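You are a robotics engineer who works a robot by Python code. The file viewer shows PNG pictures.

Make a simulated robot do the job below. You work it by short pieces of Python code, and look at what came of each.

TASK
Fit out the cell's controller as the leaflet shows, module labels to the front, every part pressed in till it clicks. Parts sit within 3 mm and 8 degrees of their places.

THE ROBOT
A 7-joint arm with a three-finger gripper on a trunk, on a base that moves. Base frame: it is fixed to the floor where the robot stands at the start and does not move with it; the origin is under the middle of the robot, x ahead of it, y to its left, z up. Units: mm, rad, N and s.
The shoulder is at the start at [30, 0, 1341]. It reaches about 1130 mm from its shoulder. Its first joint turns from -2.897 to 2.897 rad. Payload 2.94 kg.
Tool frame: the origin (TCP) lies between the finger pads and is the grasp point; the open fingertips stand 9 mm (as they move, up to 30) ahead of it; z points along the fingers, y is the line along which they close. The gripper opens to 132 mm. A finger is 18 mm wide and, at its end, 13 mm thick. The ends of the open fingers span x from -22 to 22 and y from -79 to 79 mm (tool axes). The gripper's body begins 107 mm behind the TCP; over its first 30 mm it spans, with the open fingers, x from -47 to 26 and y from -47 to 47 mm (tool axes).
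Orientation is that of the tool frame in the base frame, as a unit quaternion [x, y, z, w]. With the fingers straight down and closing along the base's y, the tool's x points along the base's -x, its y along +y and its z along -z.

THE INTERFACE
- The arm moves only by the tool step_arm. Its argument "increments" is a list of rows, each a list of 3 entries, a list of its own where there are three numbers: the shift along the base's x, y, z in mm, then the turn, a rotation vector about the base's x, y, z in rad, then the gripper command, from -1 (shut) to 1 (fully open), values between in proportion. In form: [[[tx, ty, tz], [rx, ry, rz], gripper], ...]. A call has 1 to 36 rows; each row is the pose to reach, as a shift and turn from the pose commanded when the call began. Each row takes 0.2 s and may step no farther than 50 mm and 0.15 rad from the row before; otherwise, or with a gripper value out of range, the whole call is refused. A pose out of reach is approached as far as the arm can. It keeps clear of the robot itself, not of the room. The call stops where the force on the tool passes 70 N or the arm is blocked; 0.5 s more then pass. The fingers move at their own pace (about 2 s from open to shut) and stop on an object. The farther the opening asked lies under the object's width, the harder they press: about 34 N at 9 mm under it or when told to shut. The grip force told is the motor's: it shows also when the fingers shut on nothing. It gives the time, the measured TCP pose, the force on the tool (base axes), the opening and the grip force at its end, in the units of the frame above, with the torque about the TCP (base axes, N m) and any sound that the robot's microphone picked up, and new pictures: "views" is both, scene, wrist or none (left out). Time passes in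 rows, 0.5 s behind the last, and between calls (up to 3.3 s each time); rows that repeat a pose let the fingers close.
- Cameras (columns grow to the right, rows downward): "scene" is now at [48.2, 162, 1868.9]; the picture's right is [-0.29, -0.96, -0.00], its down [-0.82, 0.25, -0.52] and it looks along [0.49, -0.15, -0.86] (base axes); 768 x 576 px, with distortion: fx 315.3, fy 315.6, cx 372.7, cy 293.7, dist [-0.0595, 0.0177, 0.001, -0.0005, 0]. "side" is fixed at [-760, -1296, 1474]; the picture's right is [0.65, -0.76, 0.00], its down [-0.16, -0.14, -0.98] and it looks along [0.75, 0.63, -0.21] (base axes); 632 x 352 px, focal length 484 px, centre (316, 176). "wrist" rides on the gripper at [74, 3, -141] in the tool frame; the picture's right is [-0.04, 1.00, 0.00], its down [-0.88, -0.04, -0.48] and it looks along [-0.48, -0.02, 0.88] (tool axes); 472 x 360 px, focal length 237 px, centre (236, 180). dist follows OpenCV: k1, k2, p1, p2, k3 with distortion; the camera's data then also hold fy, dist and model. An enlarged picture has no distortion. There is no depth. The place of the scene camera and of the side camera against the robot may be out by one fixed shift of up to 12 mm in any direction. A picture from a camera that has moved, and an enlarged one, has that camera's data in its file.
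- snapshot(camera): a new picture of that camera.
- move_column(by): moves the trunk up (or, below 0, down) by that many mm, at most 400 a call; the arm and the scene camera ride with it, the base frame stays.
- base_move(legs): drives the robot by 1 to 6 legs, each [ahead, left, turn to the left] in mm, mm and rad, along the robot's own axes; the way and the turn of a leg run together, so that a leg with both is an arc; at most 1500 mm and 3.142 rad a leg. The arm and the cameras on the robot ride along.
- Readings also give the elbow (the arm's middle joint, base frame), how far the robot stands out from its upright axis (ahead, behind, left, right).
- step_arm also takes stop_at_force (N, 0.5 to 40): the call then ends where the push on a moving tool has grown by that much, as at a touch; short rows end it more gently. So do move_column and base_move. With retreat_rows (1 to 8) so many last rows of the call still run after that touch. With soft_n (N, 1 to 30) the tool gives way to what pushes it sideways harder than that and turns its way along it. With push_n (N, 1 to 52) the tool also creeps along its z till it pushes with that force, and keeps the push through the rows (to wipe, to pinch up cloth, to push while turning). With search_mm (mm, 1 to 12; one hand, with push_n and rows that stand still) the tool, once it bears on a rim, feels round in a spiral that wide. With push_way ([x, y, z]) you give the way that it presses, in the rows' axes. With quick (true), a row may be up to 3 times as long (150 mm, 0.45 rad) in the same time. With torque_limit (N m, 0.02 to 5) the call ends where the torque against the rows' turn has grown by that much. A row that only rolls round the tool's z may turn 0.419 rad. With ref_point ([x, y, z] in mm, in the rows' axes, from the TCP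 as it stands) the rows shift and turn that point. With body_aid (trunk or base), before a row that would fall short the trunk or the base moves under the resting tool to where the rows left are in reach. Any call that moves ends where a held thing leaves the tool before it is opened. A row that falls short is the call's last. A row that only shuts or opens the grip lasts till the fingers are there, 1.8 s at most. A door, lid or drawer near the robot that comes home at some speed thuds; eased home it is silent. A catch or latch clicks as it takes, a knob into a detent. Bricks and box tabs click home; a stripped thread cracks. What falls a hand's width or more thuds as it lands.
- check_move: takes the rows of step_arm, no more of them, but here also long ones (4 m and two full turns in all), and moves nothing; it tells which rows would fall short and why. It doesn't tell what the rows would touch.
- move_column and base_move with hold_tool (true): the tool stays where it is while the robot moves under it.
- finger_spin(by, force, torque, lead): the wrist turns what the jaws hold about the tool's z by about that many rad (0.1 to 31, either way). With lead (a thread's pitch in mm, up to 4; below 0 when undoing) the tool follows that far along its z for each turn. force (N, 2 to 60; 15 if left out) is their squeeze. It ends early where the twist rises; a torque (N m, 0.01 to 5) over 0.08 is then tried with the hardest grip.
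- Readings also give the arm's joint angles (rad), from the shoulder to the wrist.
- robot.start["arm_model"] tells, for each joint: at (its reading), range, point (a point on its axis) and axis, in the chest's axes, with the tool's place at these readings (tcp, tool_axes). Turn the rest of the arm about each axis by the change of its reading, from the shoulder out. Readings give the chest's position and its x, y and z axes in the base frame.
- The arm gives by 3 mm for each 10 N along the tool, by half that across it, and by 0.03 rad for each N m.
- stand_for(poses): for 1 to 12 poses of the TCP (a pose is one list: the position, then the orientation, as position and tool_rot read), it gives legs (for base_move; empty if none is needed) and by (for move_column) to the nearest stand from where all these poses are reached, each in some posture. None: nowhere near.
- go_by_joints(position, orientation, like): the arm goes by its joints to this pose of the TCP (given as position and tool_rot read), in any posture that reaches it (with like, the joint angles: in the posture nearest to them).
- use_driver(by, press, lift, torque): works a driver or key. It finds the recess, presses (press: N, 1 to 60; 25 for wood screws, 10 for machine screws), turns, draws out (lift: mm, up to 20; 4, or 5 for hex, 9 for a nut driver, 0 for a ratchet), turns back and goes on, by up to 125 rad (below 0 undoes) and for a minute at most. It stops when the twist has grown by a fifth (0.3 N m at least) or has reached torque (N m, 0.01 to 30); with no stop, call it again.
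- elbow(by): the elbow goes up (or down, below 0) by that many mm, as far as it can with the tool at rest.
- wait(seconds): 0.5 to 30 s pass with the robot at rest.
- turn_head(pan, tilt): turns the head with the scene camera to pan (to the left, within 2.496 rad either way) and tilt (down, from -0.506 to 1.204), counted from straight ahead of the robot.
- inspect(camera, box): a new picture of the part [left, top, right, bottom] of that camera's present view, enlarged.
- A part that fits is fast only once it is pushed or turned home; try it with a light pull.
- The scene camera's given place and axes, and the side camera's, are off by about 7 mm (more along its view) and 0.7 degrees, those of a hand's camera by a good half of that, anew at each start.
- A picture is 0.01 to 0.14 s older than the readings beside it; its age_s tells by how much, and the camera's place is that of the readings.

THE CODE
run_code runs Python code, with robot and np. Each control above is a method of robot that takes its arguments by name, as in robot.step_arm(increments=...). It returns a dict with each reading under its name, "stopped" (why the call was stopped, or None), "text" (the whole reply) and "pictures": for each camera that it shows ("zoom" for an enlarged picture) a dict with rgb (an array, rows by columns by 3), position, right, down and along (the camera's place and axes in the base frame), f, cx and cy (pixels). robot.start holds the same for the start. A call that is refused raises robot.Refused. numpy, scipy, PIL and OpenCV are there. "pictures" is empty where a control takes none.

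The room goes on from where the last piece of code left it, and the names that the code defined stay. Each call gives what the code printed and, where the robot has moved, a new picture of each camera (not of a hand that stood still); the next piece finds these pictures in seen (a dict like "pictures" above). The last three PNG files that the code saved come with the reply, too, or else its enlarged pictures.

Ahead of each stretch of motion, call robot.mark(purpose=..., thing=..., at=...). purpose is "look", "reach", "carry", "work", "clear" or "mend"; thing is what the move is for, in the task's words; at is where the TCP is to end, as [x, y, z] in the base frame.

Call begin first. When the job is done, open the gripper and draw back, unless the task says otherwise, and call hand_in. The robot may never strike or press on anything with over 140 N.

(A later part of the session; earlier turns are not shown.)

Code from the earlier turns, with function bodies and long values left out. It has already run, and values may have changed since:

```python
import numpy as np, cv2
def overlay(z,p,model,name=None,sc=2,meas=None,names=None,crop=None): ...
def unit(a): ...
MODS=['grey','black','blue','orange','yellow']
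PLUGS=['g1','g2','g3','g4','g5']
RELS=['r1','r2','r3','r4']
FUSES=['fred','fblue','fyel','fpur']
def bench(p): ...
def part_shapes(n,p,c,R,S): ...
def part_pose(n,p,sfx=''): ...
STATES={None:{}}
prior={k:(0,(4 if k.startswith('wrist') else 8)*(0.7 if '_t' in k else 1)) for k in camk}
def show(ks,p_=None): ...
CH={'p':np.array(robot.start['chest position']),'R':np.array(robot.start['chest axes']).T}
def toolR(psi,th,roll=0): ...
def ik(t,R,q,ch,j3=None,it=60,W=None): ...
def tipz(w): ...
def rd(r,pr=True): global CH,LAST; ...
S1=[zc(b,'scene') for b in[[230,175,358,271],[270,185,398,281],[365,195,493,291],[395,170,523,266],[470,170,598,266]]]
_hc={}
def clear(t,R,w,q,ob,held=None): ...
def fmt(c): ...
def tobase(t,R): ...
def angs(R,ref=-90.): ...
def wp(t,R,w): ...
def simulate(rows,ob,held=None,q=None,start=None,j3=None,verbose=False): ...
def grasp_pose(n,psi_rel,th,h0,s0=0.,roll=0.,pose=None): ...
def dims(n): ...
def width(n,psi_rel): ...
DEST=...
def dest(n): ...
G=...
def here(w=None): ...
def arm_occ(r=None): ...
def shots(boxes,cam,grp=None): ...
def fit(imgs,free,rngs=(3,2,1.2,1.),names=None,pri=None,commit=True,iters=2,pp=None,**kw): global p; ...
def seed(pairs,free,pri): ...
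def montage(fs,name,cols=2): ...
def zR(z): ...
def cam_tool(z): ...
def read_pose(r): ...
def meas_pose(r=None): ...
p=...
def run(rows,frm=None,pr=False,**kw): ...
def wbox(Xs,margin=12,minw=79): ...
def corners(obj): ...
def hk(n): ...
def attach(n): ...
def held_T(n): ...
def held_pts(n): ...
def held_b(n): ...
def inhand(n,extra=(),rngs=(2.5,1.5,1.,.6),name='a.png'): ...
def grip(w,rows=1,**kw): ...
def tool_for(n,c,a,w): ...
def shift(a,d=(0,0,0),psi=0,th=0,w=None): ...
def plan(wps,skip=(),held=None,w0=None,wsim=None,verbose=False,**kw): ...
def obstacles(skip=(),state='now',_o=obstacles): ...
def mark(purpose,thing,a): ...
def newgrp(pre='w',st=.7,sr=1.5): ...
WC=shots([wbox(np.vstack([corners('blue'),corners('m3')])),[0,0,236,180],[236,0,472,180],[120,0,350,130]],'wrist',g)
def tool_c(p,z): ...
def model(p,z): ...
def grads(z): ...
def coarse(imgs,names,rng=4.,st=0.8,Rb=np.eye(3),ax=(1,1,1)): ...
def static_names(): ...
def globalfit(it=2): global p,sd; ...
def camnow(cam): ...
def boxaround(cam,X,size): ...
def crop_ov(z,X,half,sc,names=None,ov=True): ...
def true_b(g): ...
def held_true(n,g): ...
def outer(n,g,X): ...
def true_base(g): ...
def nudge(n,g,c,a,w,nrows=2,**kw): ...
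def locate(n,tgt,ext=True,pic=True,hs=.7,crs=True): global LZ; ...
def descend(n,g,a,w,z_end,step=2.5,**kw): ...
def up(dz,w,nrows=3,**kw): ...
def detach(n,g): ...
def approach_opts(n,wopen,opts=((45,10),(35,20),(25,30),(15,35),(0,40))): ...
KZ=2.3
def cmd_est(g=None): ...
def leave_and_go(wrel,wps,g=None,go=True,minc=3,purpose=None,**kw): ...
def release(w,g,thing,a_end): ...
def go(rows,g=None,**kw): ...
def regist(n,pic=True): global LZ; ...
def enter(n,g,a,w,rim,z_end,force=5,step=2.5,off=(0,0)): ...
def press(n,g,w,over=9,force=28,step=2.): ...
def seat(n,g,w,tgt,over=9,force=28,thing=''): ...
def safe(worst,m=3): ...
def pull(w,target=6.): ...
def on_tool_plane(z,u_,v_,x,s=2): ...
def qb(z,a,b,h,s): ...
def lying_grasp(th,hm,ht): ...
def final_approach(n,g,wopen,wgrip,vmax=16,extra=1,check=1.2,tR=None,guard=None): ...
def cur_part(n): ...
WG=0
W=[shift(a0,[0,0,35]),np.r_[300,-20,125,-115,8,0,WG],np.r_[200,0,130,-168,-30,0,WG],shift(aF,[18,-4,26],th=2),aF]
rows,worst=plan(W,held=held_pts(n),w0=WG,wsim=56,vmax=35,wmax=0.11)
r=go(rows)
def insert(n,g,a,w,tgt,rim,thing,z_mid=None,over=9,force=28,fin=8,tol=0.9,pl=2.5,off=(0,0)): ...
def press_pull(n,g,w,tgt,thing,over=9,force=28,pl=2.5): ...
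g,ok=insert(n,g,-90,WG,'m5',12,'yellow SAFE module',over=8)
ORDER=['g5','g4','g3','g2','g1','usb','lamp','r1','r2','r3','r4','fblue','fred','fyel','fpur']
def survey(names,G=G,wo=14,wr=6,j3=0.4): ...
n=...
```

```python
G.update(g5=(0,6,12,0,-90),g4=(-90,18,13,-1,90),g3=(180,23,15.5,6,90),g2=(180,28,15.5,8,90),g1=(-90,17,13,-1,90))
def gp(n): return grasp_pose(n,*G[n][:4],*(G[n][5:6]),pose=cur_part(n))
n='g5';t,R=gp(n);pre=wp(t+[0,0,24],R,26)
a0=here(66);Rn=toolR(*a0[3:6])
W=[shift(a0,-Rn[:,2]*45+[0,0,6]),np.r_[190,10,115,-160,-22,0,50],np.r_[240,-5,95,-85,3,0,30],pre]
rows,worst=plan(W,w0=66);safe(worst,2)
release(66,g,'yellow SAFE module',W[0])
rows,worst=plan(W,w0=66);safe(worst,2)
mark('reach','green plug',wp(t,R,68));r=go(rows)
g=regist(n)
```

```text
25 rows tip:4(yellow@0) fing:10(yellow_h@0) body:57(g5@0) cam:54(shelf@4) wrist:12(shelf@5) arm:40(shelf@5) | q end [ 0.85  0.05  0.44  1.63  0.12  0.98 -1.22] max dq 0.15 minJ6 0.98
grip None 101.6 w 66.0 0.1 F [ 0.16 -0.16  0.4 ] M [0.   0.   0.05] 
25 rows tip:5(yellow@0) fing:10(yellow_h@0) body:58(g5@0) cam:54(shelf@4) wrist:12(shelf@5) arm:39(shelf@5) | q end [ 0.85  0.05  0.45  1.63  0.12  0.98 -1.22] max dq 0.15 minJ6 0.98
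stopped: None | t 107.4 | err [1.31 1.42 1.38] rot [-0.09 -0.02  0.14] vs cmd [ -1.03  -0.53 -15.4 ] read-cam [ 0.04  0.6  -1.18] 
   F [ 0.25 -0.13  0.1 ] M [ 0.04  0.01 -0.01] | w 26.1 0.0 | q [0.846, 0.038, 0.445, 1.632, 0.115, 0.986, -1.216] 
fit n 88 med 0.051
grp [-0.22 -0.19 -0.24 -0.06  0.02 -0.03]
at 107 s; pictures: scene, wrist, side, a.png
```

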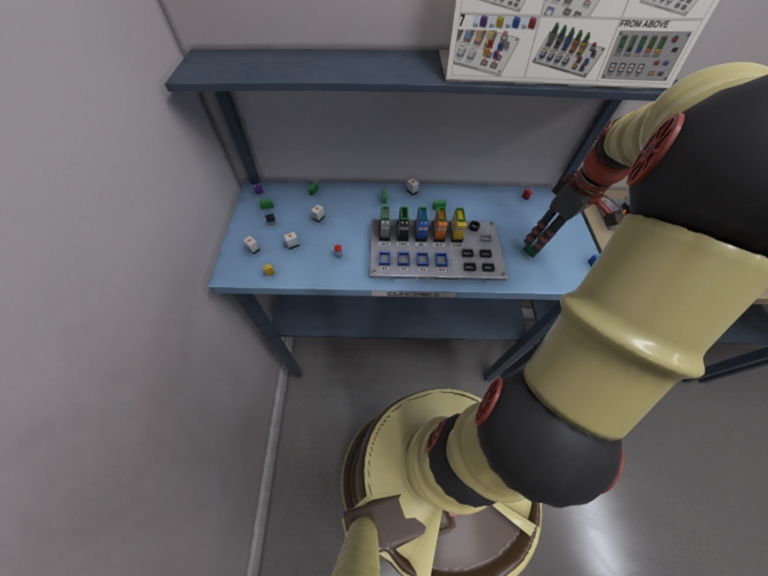

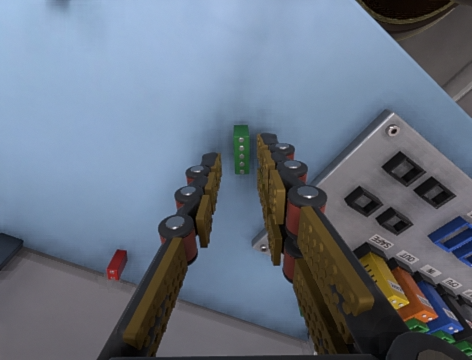

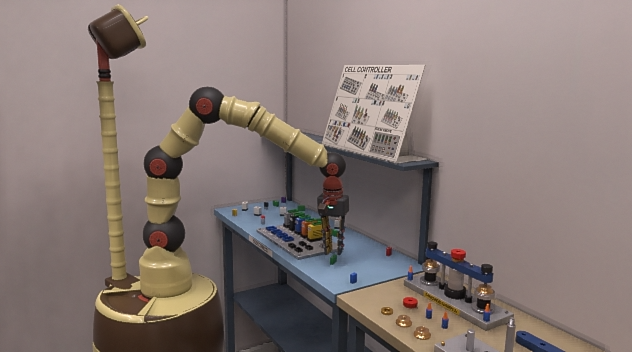

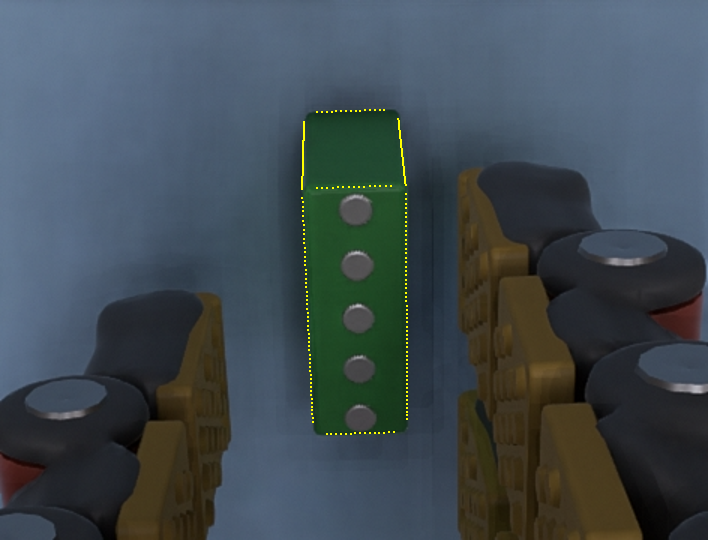

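```python
_ps0=part_shapes
p.update(gD=7.,gR=1.9,gZ=.4,rA=6.,rB2=10.,rZ=.5,fD=6.,fS=4.)
def part_shapes(n,p,c,R,S):
    _ps0(n,p,c,R,S)
    def add(k,off,dim,kind,w=1.): S[n+k]=dict(obj=n,c=c+R@np.array(off,float),R=R,h=np.array(dim,float)/2,bev=0,kind=kind,w=w,maxr=1.0,step=.6)
    if n in PLUGS:
        for i in range(5): add(f'_d{i}',[(i-2)*p['gD'],0,p['gH']+p['gZ']],[2*p['gR'],2*p['gR'],0],'disc',.6)
    elif n in RELS: add('_t',[0,0,p['rH']+p['rZ']],[p['rA'],p['rB2'],0],'rect',.7)
    elif n in FUSES:
        for i in(-1,1): add(f'_d{i}',[i*p['fD'],0,p['fH']+.3],[p['fS'],p['fS'],0],'rect',.7)
zs=LZ[0];gks=LZ[2]
more=shots([[330,95,472,203],[340,200,472,320]],'wrist',g)
for z in more: z['tg']=g
EX,ks=outer(n,g,tobase(np.array([-30,30,50.]),np.eye(3))[0])
mk=[f'{m}F_{s}' for m in MODS for s in 'uvzapq']
for m in MODS: prior.update({m+'F_z':(0.1+12,.3),m+'F_p':(0,.7),m+'F_q':(0,.7)})
q,sd=fit(zs[:1]+more+EX+S1[:2]+[WC[0]],gks+ks+mk+['gD','gR','gZ','rA','rB2','fD','fS'],rngs=(1.2,1.,.7),names=static_names(),pri={k:(0,2 if '_t' in k else 3) for k in gks})
show(gks+['gD','gR','gZ','rA','rB2','fD','fS'])
for m in MODS: print(m,np.array([p[f'{m}F_{s}'] for s in 'uvzapq'])-[p[DEST[m]+'_u'],p[DEST[m]+'_v'],12,-90,0,0])
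p.update(tz26=28.5,tz26c=0.,tz26y=1.)
zp=dict(zs[0],pads='tz26',occ=[],state='P26');STATES['P26']=dict(STATES['now'])
q,sd=fit([zp],['tz26','tz26c','tz26y'],rngs=(1.5,1,.6),names=['pads']);show(['tz26','tz26c','tz26y']);print(tipz(26))
overlay(EX[0],p,model,'b.png',1.7);overlay(zp,p,model,'a.png',1.5)
```

```text
fit n 14071 med 0.131
{'w54x_t0': -0.45, 'w54x_t1': -0.15, 'w54x_t2': 0.04, 'w54x_r0': -0.71, 'w54x_r1': -0.38, 'w54x_r2': -0.02, 'gD': 7.05, 'gR': 1.91, 'gZ': 0.07, 'rA': 6.04, 'rB2': 10.17, 'fD': 5.98, 'fS': 4.25}
grey [ 0.37 -0.    0.16  0.06 -0.03  0.52]
black [-0.15 -0.06  0.2  -0.11 -0.04 -0.32]
blue [-0.   -0.19  0.26 -0.01  0.04  0.09]
orange [ 0.01 -0.11  0.32 -0.12 -0.08  0.06]
yellow [-0.1  -0.09  0.28 -0.36 -0.17  0.05]
fit n 132 med 0.155
{'tz26': 30.78, 'tz26c': 0.02, 'tz26y': 0.26}
28.538644398046387
at 107 s; pictures: b.png, a.png
```

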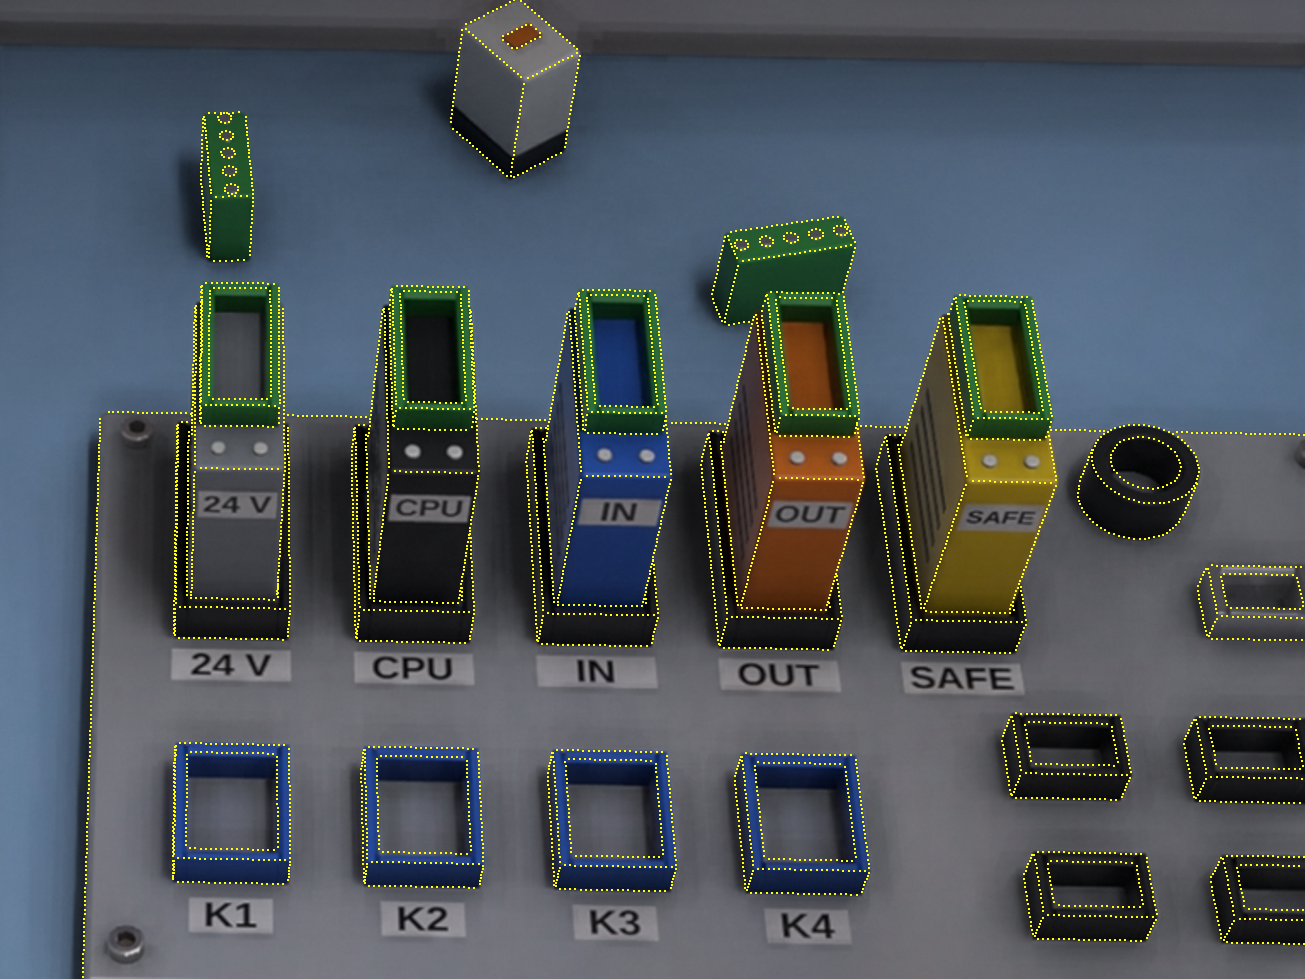

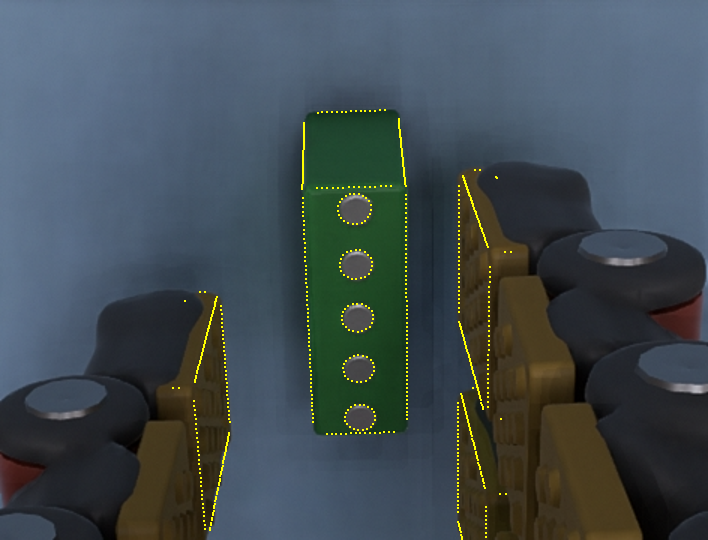

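```python
def tipz(w): return 31.1-64+np.sqrt(64**2-((w-35)/2)**2)
_hc.clear()
def dest(n):
    d=DEST[n]
    if n in PLUGS:
        o,B=bench(p);c,R=part_pose(d,p,'F');return (c+R@[p['hX'],0,p['mH']]-o)@B
    return np.array([p[d+'_u'],p[d+'_v'],12.])
def regist(n,pic=True):
    g,gks=newgrp()
    zs=shots([wbox(corners(n),margin=16),[0,0,260,198],[212,0,472,198],[0,150,260,348],[212,150,472,348]],'wrist',g)
    for z in zs: z['tg']=g
    d=coarse(zs[:1],[n],rng=3.2)
    for i in range(3): p[f'{g}_t{i}']-=d[i]
    pri={k:(0,2 if '_t' in k else 1.5) for k in gks}
    q,sd=fit(zs[:1],gks,rngs=(1.5,1.),names=[n],pri=pri)
    m=n+STATES['now'].get(n,'');kk=[m+s for s in('_u','_v','_a')];old=np.array([p[k] for k in kk])
    q,sd=fit(zs,gks+kk,rngs=(1.5,1.,.7),names=static_names(),pri={**pri,**{k:(p[k],.7) for k in kk}})
    print('grp',np.array([p[k] for k in gks]),'part moved',np.array([p[k] for k in kk])-old)
    if pic: overlay(zs[0],p,model,'a.png',1.5)
    global LZ;LZ=(zs,[],gks,[])
    return g
WG=0
zs=final_approach(n,g,26,WG,vmax=12)
def carry(n,W,thing,wsim,m=6,run_=True,**kw):
    rows,worst=plan(W,held=held_pts(n),w0=WG,wsim=wsim,**kw)
    w2=simulate([np.r_[x[:6],wsim] for x in rows[2:-2]],obstacles(),held_pts(n))[0];print('mid',fmt(w2));safe(w2,m)
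    assert min(worst[k][0] for k in('wrist','arm','body','cam'))>7,worst
    if run_:
        mark('carry',thing,W[-1]);return go(rows)
c0,a0,_=held_b(n);D=dest(n);print(D)
W=[tool_for(n,c0+[-2,0,22],a0,WG),tool_for(n,[170,20,85],-70,WG),tool_for(n,D+[22,-3,30],-88,WG),tool_for(n,D+[0,0,13],-90,WG)]
r=carry(n,W,'green plug',12)
if not r['stopped']: g=locate(n,'yellow')
```

```text
final 4 tip:6(g5@1) fing:10(g5@3)
stopped: None | t 109.8 | err [0.43 0.38 0.2 ] rot [ 0.12  0.03 -0.41] vs cmd [ -0.24  -0.45 -15.15] read-cam [-0.75 -1.35  0.22] 
   F [ 0.09 -0.6  -0.7 ] M [-0.01 -0.    0.02] | w 12.1 33.4 | q [0.846, 0.042, 0.468, 1.651, 0.122, 0.937, -1.215] {'mean force': [-0.02, -0.12, -0.04]}
fit n 97 med 0.045
in hand [ 1.35 -0.12 41.4   0.16  0.29  0.1 ] change [ 0.46  0.25 -0.84  0.16  0.29  0.1 ] sd [0.62 0.34 1.09 0.88 0.8  0.59] 
   bench (array([243.43,  -2.26,   0.79]), np.float64(-54.560997751124965), array([-0.28,  0.15]))
[53.96 51.26 70.  ]
9 rows tip:14(table@0) fing:36(table@0) body:31(shelf@6) wrist:46(shelf@7) held:5(table@0) | q end [ 0.43 -0.03  0.39  1.64  0.02  1.03 -0.12] max dq 0.21 minJ6 0.96
mid tip:32(yellow_h@4) fing:54(yellow_h@4) body:31(shelf@4) wrist:48(shelf@4) held:25(yellow_h@4)
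stopped: None | t 112.1 | err [ 0.78 -2.14  0.25] rot [0.13 0.14 0.17] vs cmd [  0.54  -2.59 -14.9 ] read-cam [ 0.16  0.21 -0.32] 
   F [-0.29 -0.41 -0.1 ] M [-0.01 -0.    0.02] | w 12.1 34.4 | q [0.436, -0.047, 0.394, 1.653, 0.021, 1.025, -0.127] 
fit n 3773 med 0.159
fit n 9525 med 0.159
grp [ 0.66  1.06 -0.56 -3.1   0.12 -0.33] slip [-0.1  -0.11  0.36  0.18  0.05 -0.  ] 
  part-dest [ 0.11 -1.46 12.44] yaw -89.87 tilt [-0.21 -0.13]
at 112 s; pictures: scene, wrist, side, a.png
```

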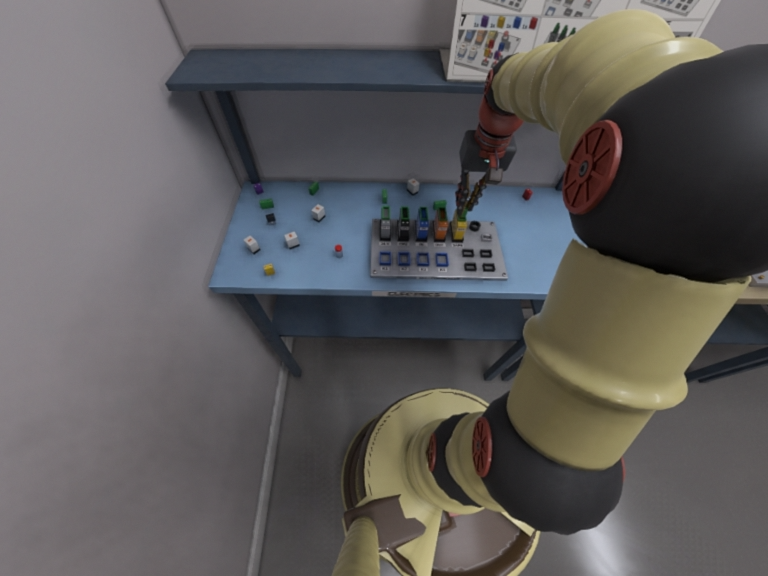

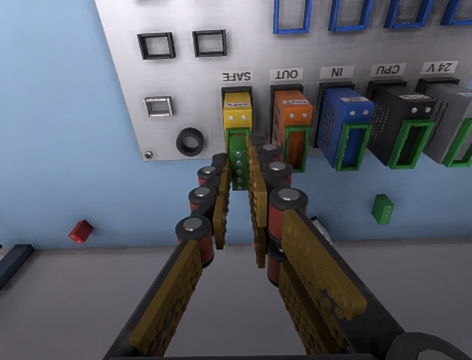

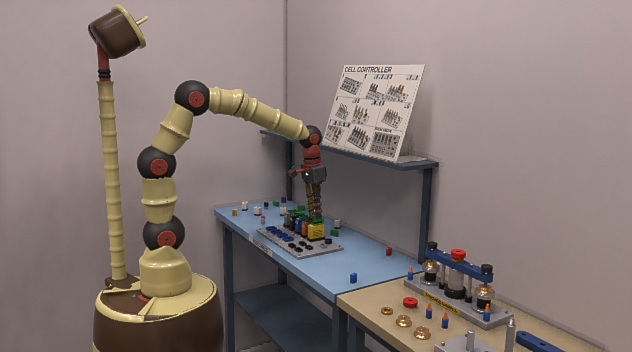

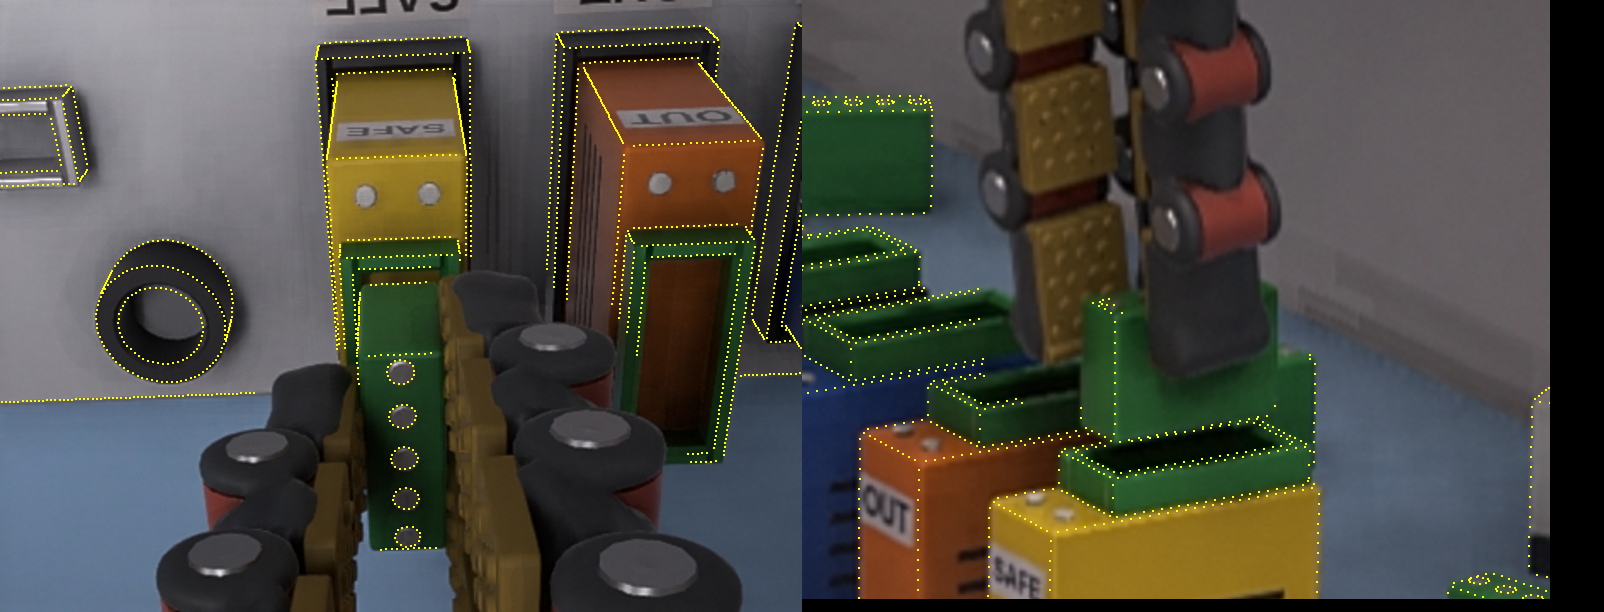

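```python
g,ok=insert(n,g,-90,WG,'yellow',7.4,'green plug',z_mid=3,over=8);print(ok)
```

```text
stopped: None | t 113.3 | err [0.05 1.68 2.45] rot [-0.02 -0.15  0.28] vs cmd [ -0.19  -0.5  -12.92] read-cam [ 0.27 -0.36 -1.37] 
   F [ 0.91 -1.17  5.1 ] M [-0.03  0.01  0.02] | w 12.1 33.7 | q [0.431, -0.037, 0.401, 1.651, 0.017, 1.012, -0.122] 
fit n 3625 med 0.168
fit n 9538 med 0.16
grp [-0.8   1.33  0.26 -3.07 -0.1  -2.73] slip [-0.2  -0.04  0.18  0.09 -0.15 -0.06] 
  part-dest [-0.07  0.88  5.66] yaw -89.83 tilt [-0.41 -0.2 ]
NOT IN
False
at 113 s; pictures: scene, wrist, side, a.png
```

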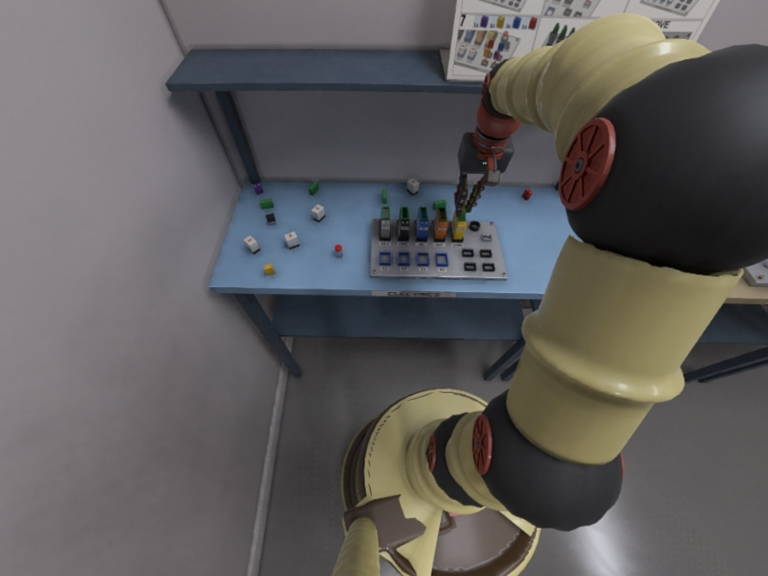

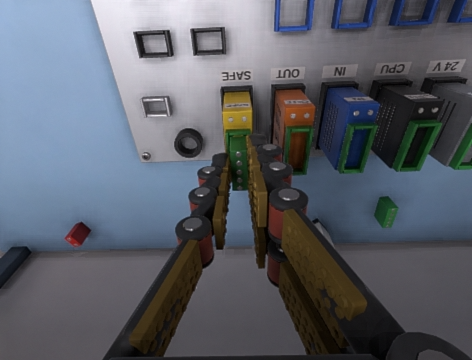

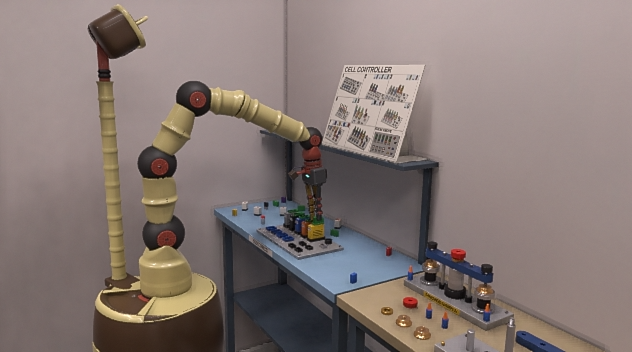

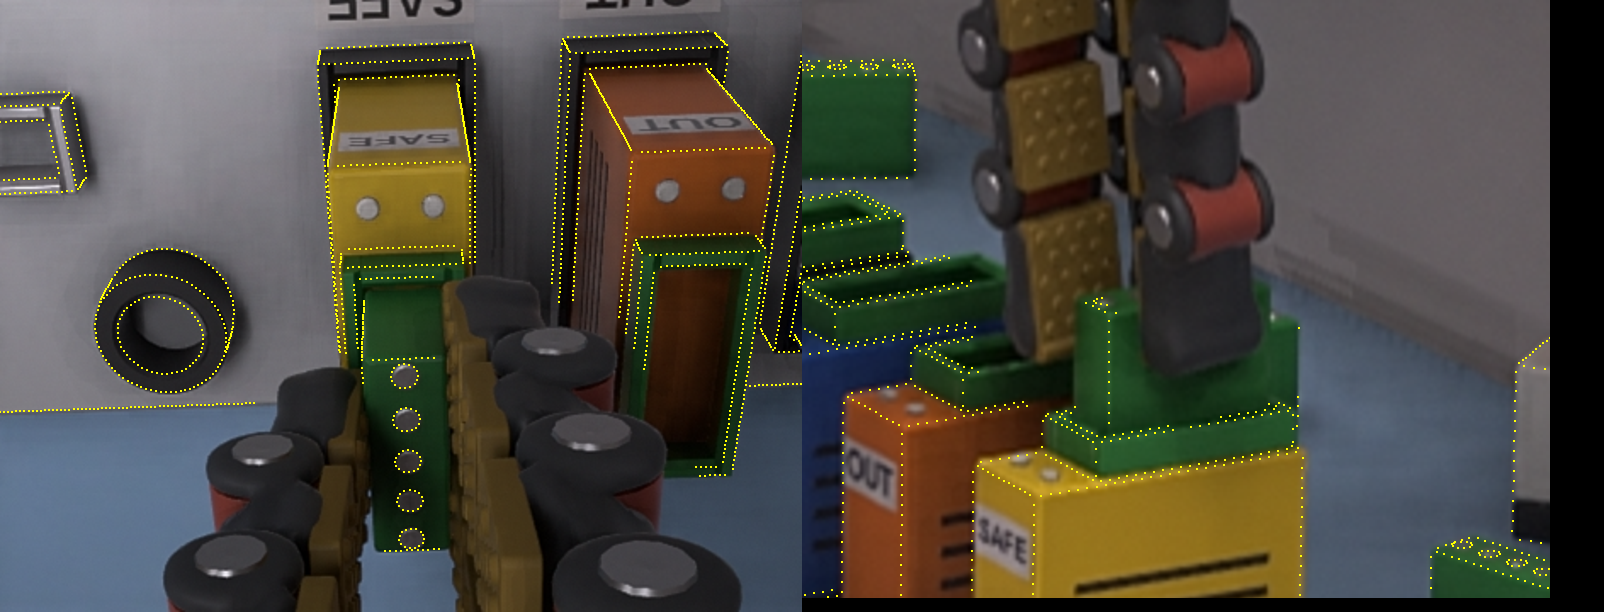

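```python
def press(n,g,w,over=9,force=28,step=2.):
    c,_,_=held_true(n,g);e=c-dest(n);h=e[2];F=LAST['wrist_force'][2];dz=-(h+over)+(F/KZ if F>2 else 0);k=int(np.ceil(-dz/step));B=bench(p)[1]
    lat=-e[:2]*(np.abs(e[:2])>0.4);L=B@np.r_[lat,0]
    I=[[[float(L[0]),float(L[1]),float(dz*(i+1)/k)],[0,0,0],float(np.clip(w/66-1,-1,1))] for i in range(k)];z0=LAST['position'][2]
    r=rd(robot.step_arm(increments=I,stop_at_force=force),False)
    print('press',round(dz,1),lat,r['stopped'],'t',r['time_s'],'moved',round(r['position'][2]-z0,1),'F',B.T@r['wrist_force'],'M',B.T@r['moment'],'w',r['gripper_width'],r['grasp_force'],'HEARD',r.get('heard',''));return r
g,ok=press_pull(n,g,WG,'yellow','green plug',over=8,force=22);print(ok)
```

```text
press -11.4 [ 0.   -0.88] None t 114.9 moved -4.2 F [ 1.99 -1.56 15.8 ] M [-0.09 -0.06  0.03] w 12.1 33.4 HEARD snap
fit n 3468 med 0.186
fit n 9559 med 0.162
grp [ 0.6   0.78 -0.2  -1.2  -0.27 -1.27] slip [-0.08 -0.07  0.07  0.11 -0.16 -0.01] 
  part-dest [-0.52  0.3  -0.13] yaw -89.81 tilt [-0.6 -0.5]
up 10.5 None t 115.6 moved 0.1 F [ 0.45  2.15 -4.  ] M [ 0.04 -0.02  0.04] w 12.1 33.7 
fit n 3473 med 0.175
fit n 9560 med 0.164
grp [ 0.12  0.22  1.07 -2.91 -1.12 -1.01] slip [-0.1  -0.01  0.12  0.08 -0.15  0.01] 
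  part-dest [-0.26  0.35 -0.12] yaw -89.8 tilt [-0.5  -0.25]
True
at 116 s; pictures: scene, wrist, side, a.png
```

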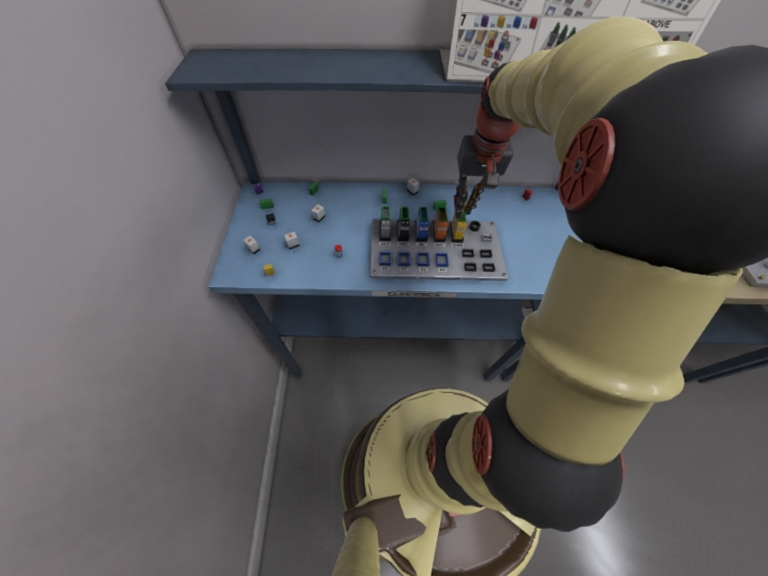

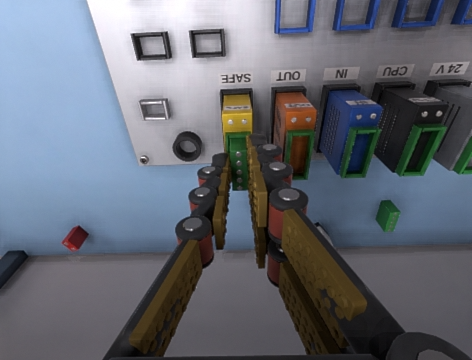

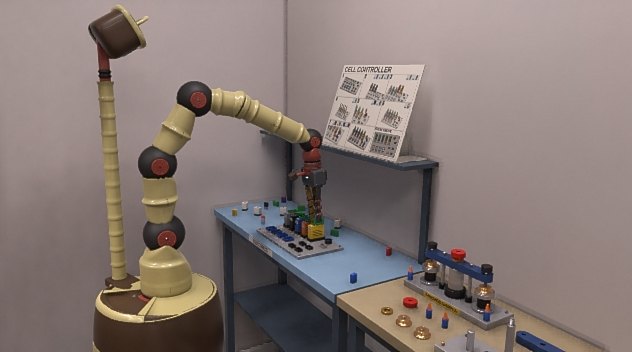

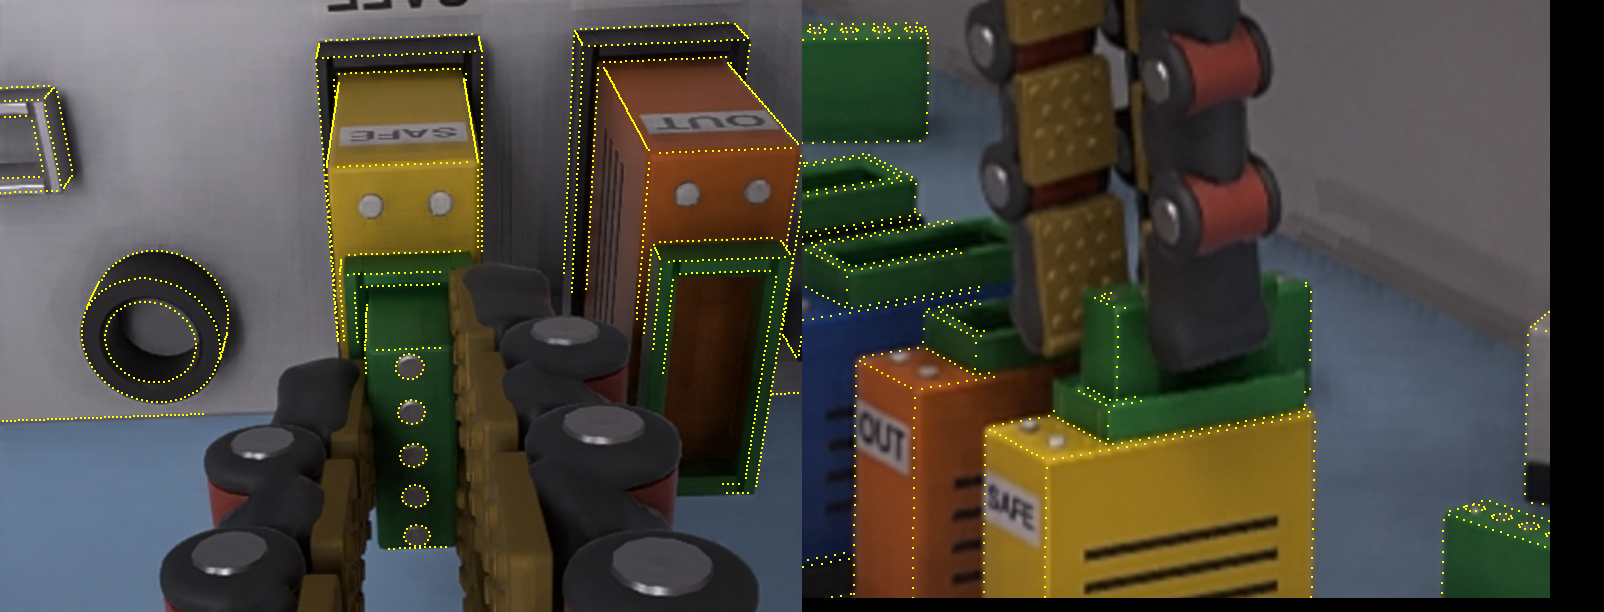

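```python
detach(n,g)
n='g4';G[n]=(-90,20,13.3,-1.5,90);survey([n])
t,R=gp(n);d=np.r_[unit(angs(R)[0]),0];pre=wp(t+d*6+[0,0,22],R,46)
a0=here(22)
W=[shift(a0,[0,0,22]),np.r_[45,95,128,-84,17,0,36],np.r_[28,124,90,-78,21,0,46],pre]
rows,worst=plan(W,w0=22,vmax=30);print(fmt(simulate(rows[2:-1],obstacles())[0]))
```

```text
g4 (-90, 20, 13.3, -1.5, 90) pick -77 [ 0.41  0.12  0.4   1.67  0.19  0.62 -0.45]  tip 6.1 tip:6(table) fing:22(orange_h) body:41(g5) cam:46(g5) wrist:23(shelf) arm:45(shelf)
g4 (-90, 20, 13.3, -1.5, 90) put  0 [ 0.53  0.08  0.4   1.55  0.37  1.21 -1.93]  tip 2.0 tip:2(orange_h) fing:12(g5) body:48(shelf) wrist:15(shelf) arm:51(shelf)
8 rows tip:4(yellow_h@0) fing:11(g5@0) body:25(shelf@3) wrist:20(shelf@7) arm:50(shelf@7) | q end [ 0.42  0.04  0.48  1.61  0.18  0.68 -0.44] max dq 0.11 minJ6 0.68
tip:7(g5@0) fing:23(orange_h@2) body:25(shelf@1) wrist:23(shelf@4) arm:54(shelf@4)
at 116 s; pictures: none, as the robot has not moved
```

```python
W=[shift(a0,[0,0,27]),np.r_[45,95,133,-84,17,0,36],np.r_[28,124,92,-78,21,0,46],pre]
release(22,g,'green plug',W[0])
rows,worst=plan(W,w0=22,vmax=30);safe(worst,2)
mark('reach','green plug',wp(t,R,68));r=go(rows)
g=regist(n)
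zs=final_approach(n,g,46,WG,vmax=12)
```

```text
grip None 117.8 w 22.1 0.0 F [0.   0.63 1.1 ] M [ 0.01 -0.01 -0.01] 
8 rows tip:4(g5@0) fing:13(g5@0) body:21(shelf@3) wrist:20(shelf@7) arm:50(shelf@7) | q end [ 0.42  0.04  0.48  1.61  0.18  0.68 -0.44] max dq 0.11 minJ6 0.68
stopped: None | t 119.9 | err [-2.2   1.53  0.32] rot [-0.09  0.28 -0.31] vs cmd [ -1.59  -0.55 -27.64] read-cam [ 0.84 -0.31  0.16] 
   F [-0.32 -0.31  0.  ] M [-0.    0.01  0.  ] | w 45.3 0.0 | q [0.408, 0.035, 0.482, 1.62, 0.175, 0.677, -0.426] 
fit n 168 med 0.064
fit n 1709 med 0.133
grp [-0.73  0.25  0.34 -0.56  0.17 -0.04] part moved [-0.04  0.04 -0.09]
final 4 tip:5(g4@1) fing:12(g4@3) body:41(g5@3) cam:46(g5@3) wrist:19(shelf@0) arm:45(shelf@3)
stopped: None | t 122.1 | err [-0.2  -0.37 -0.59] rot [-0.31 -0.17  0.39] vs cmd [ -1.74  -1.68 -27.9 ] read-cam [ 0.74  0.5  -0.12] 
   F [-0.35 -0.22  0.7 ] M [ 0.01 -0.02 -0.02] | w 34.0 34.1 | q [0.407, 0.059, 0.499, 1.616, 0.175, 0.641, -0.44] {'mean force': [0.21, 0.27, 0.5]}
fit n 115 med 0.049
in hand [ 4.69 -0.13 43.69  0.06  1.01 -0.22] change [-0.03  0.06  0.01  0.06  1.01 -0.22] sd [0.52 0.48 1.35 1.56 1.07 0.93] 
   bench (array([ 21.15, 148.86,  -0.79]), np.float64(12.811082409641775), array([-0.35,  0.95]))
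at 122 s; pictures: scene, wrist, side, a.png
```

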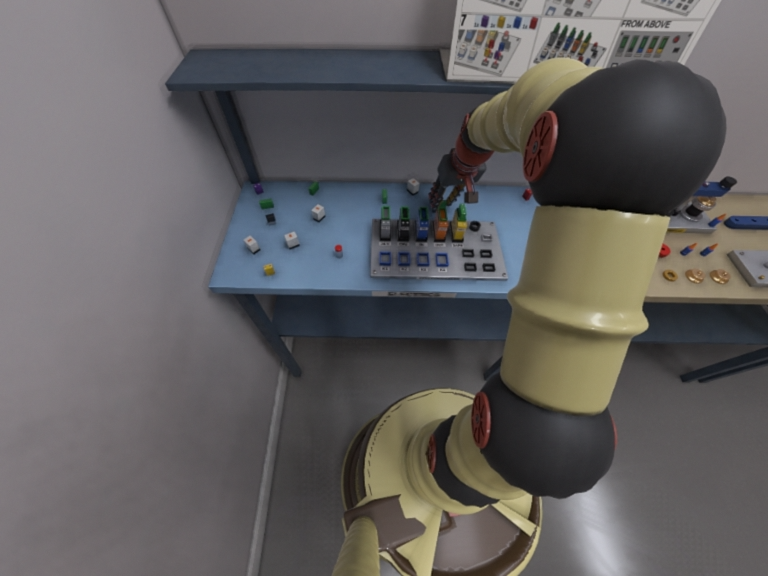

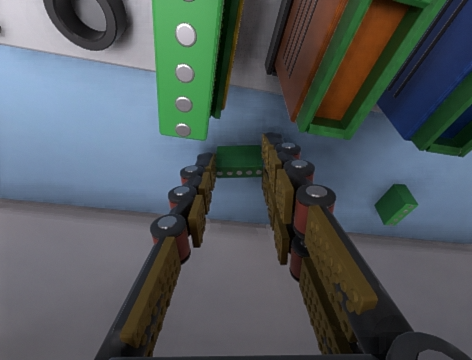

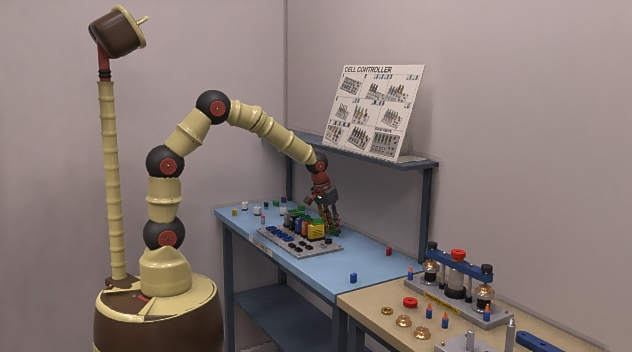

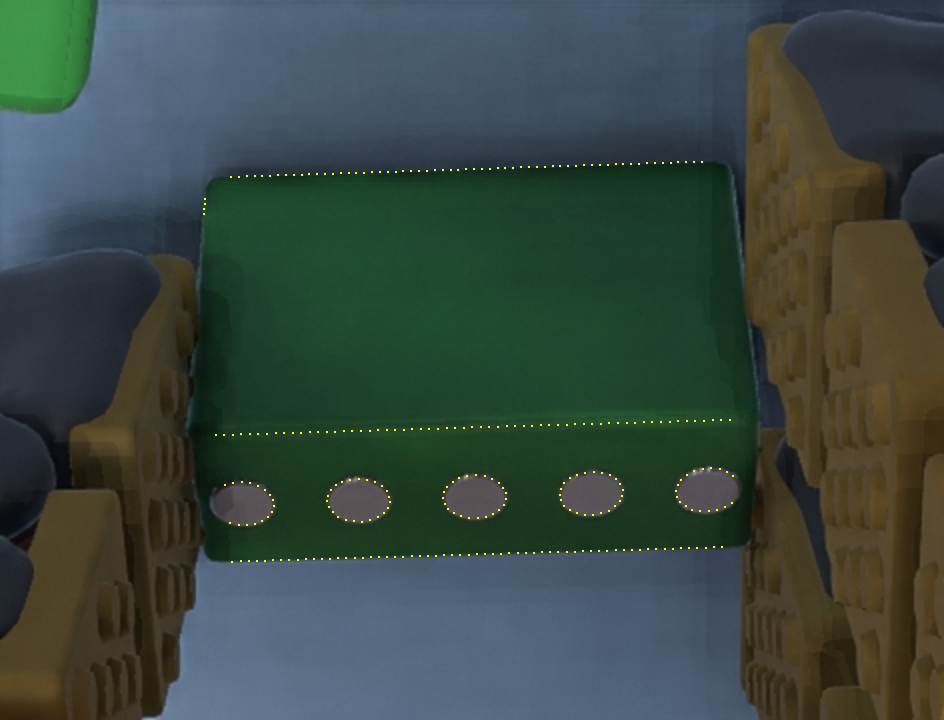

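```python
def inhand(n,extra=(),rngs=(2.5,1.5,1.,.6),name='a.png',rp=0.6):
    zs=shots([wbox(corners(n))],'wrist')+list(extra)
    for z in zs:
        for s in z['occ']: s['grow']=0.
    old=[p[k] for k in hk(n)]
    q,sd=fit(zs,hk(n),rngs=rngs,names=[n],pri={k:((0,rp) if '_hr' in k else (p[k],2.)) for k in hk(n)})
    print('in hand',np.array([p[k] for k in hk(n)]),'change',np.array([p[k] for k in hk(n)])-old,'sd',np.array([sd[k] for k in hk(n)]),'\n   bench',held_b(n))
    if name: overlay(zs[0],p,model,name,1.5,names=[n])
    return zs
zs=inhand(n,rngs=(1.,.6))
c0,a0,_=held_b(n);D=dest(n)
W=[tool_for(n,c0+[0,-3,30],a0,WG),tool_for(n,[16,120,88],20,WG),tool_for(n,[8,62,108],55,WG),tool_for(n,D+[-1,-3,28],87,WG),tool_for(n,D+[-0.5,0,13],90,WG)]
r=carry(n,W,'green plug',34,vmax=32)
if not r['stopped']: g=locate(n,'orange')
```

```text
fit n 136 med 0.057
in hand [ 4.86 -0.12 43.03  0.04  0.26 -0.13] change [ 0.16  0.02 -0.66 -0.02 -0.75  0.09] sd [0.38 0.17 0.83 0.49 0.51 0.41] 
   bench (array([ 21.21, 148.49,  -0.23]), np.float64(12.73472240207038), array([-0.14,  0.23]))
15 rows tip:9(table@0) fing:19(g5@14) body:16(shelf@4) cam:50(g5@0) wrist:16(shelf@1) arm:44(shelf@0) held:3(table@0) | q end [ 0.53  0.05  0.43  1.51  0.36  1.24 -1.93] max dq 0.17 minJ6 0.66
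mid tip:22(orange_h@2) fing:29(orange_h@1) body:16(shelf@2) wrist:21(shelf@0) arm:58(shelf@0) held:22(orange_h@10)
stopped: None | t 125.7 | err [ 1.26 -0.42 -0.04] rot [ 0.09  0.42 -0.44] vs cmd [ -0.47  -2.11 -27.94] read-cam [ 1.04  0.54 -0.7 ] 
   F [ 0.06 -0.19 -0.1 ] M [-0.01 -0.01 -0.03] | w 34.0 33.6 | q [0.532, 0.038, 0.435, 1.525, 0.368, 1.239, -1.923] 
fit n 2565 med 0.207
fit n 8326 med 0.175
grp [-0.45  0.53 -0.13  1.43  1.63  0.35] slip [ 0.37  0.05 -0.23 -0.05  0.57 -0.  ] 
  part-dest [ 0.4  -1.25 13.1 ] yaw 89.6 tilt [-0.11  0.06]
at 126 s; pictures: scene, wrist, side, a.png
```

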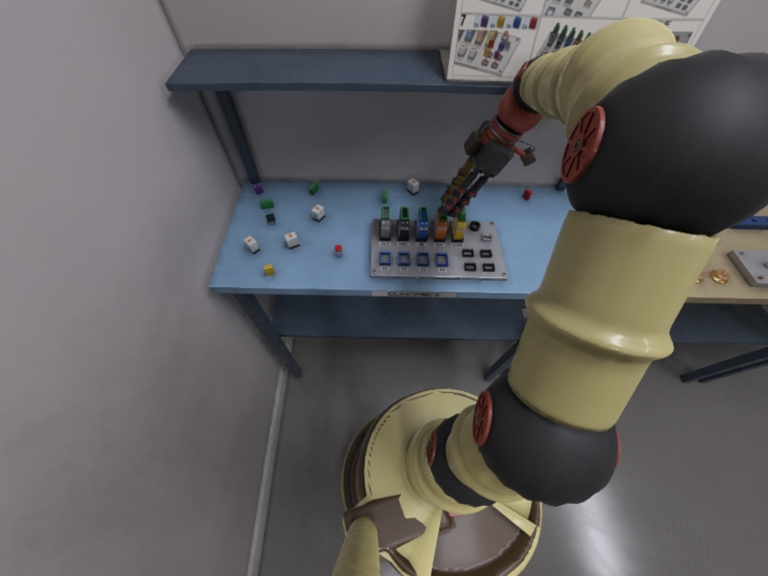

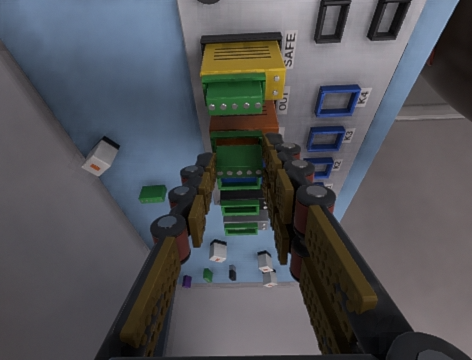

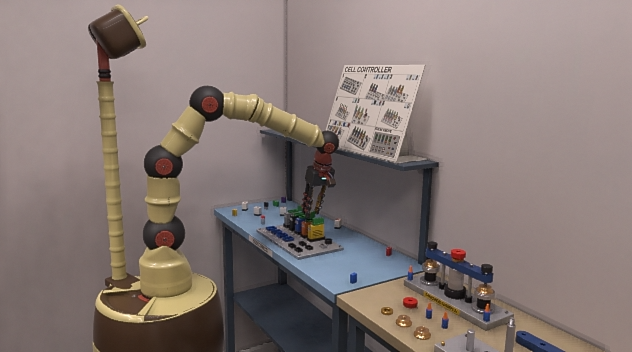

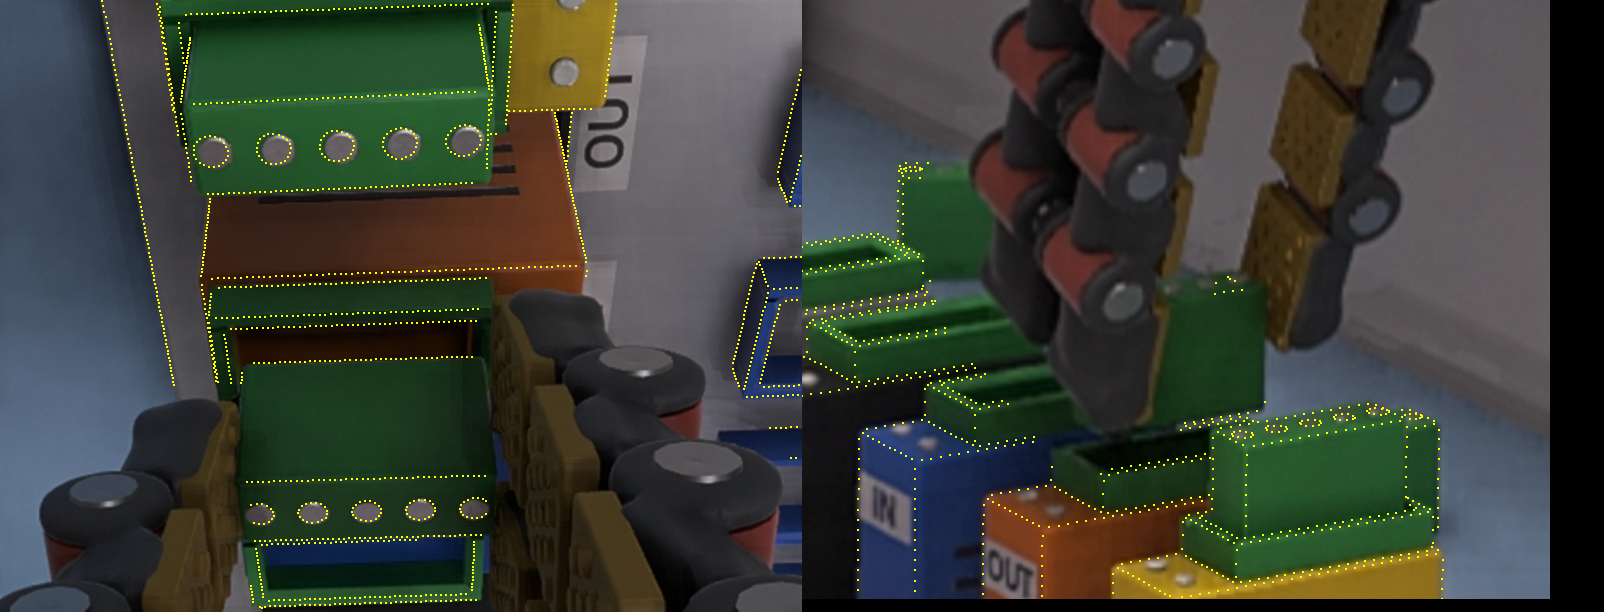

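```python
def insert(n,g,a,w,tgt,rim,thing,z_mid=None,over=9,force=28,fin=8,tol=1.0,pl=2.5,off=(0,0),need=1.4):
    mark('work','press the '+thing+' home',tool_for(n,dest(n),a,w))
    r=enter(n,g,a,w,rim,z_mid if z_mid is not None else rim-5.5,force=fin,off=off)
    g=locate(n,tgt);c,_,_=held_true(n,g);e=c-dest(n)
    if e[2]>rim-need or np.abs(e[:2]).max()>tol:
        print('NOT IN');return g,False
    return press_pull(n,g,w,tgt,thing,over,force,pl)
g,ok=insert(n,g,90,WG,'orange',7.4,'green plug',z_mid=3,over=8,force=22);print(ok)
```

```text
stopped: None | t 127.0 | err [0.95 0.84 1.51] rot [ 0.01 -0.18  0.07] vs cmd [  0.03  -2.1  -26.47] read-cam [-0.15 -0.23  1.54] 
   F [ 1.01 -1.14  3.8 ] M [-0.03 -0.02  0.  ] | w 34.0 34.0 | q [0.531, 0.047, 0.44, 1.524, 0.37, 1.23, -1.936] 
fit n 2557 med 0.186
fit n 8529 med 0.165
grp [0.12 0.56 1.14 2.9  2.19 0.37] slip [-0.23 -0.01 -0.07  0.02 -0.26 -0.04] 
  part-dest [0.02 0.3  6.02] yaw 90.12 tilt [0.2  0.13]
NOT IN
False
at 127 s; pictures: scene, wrist, side, a.png
```

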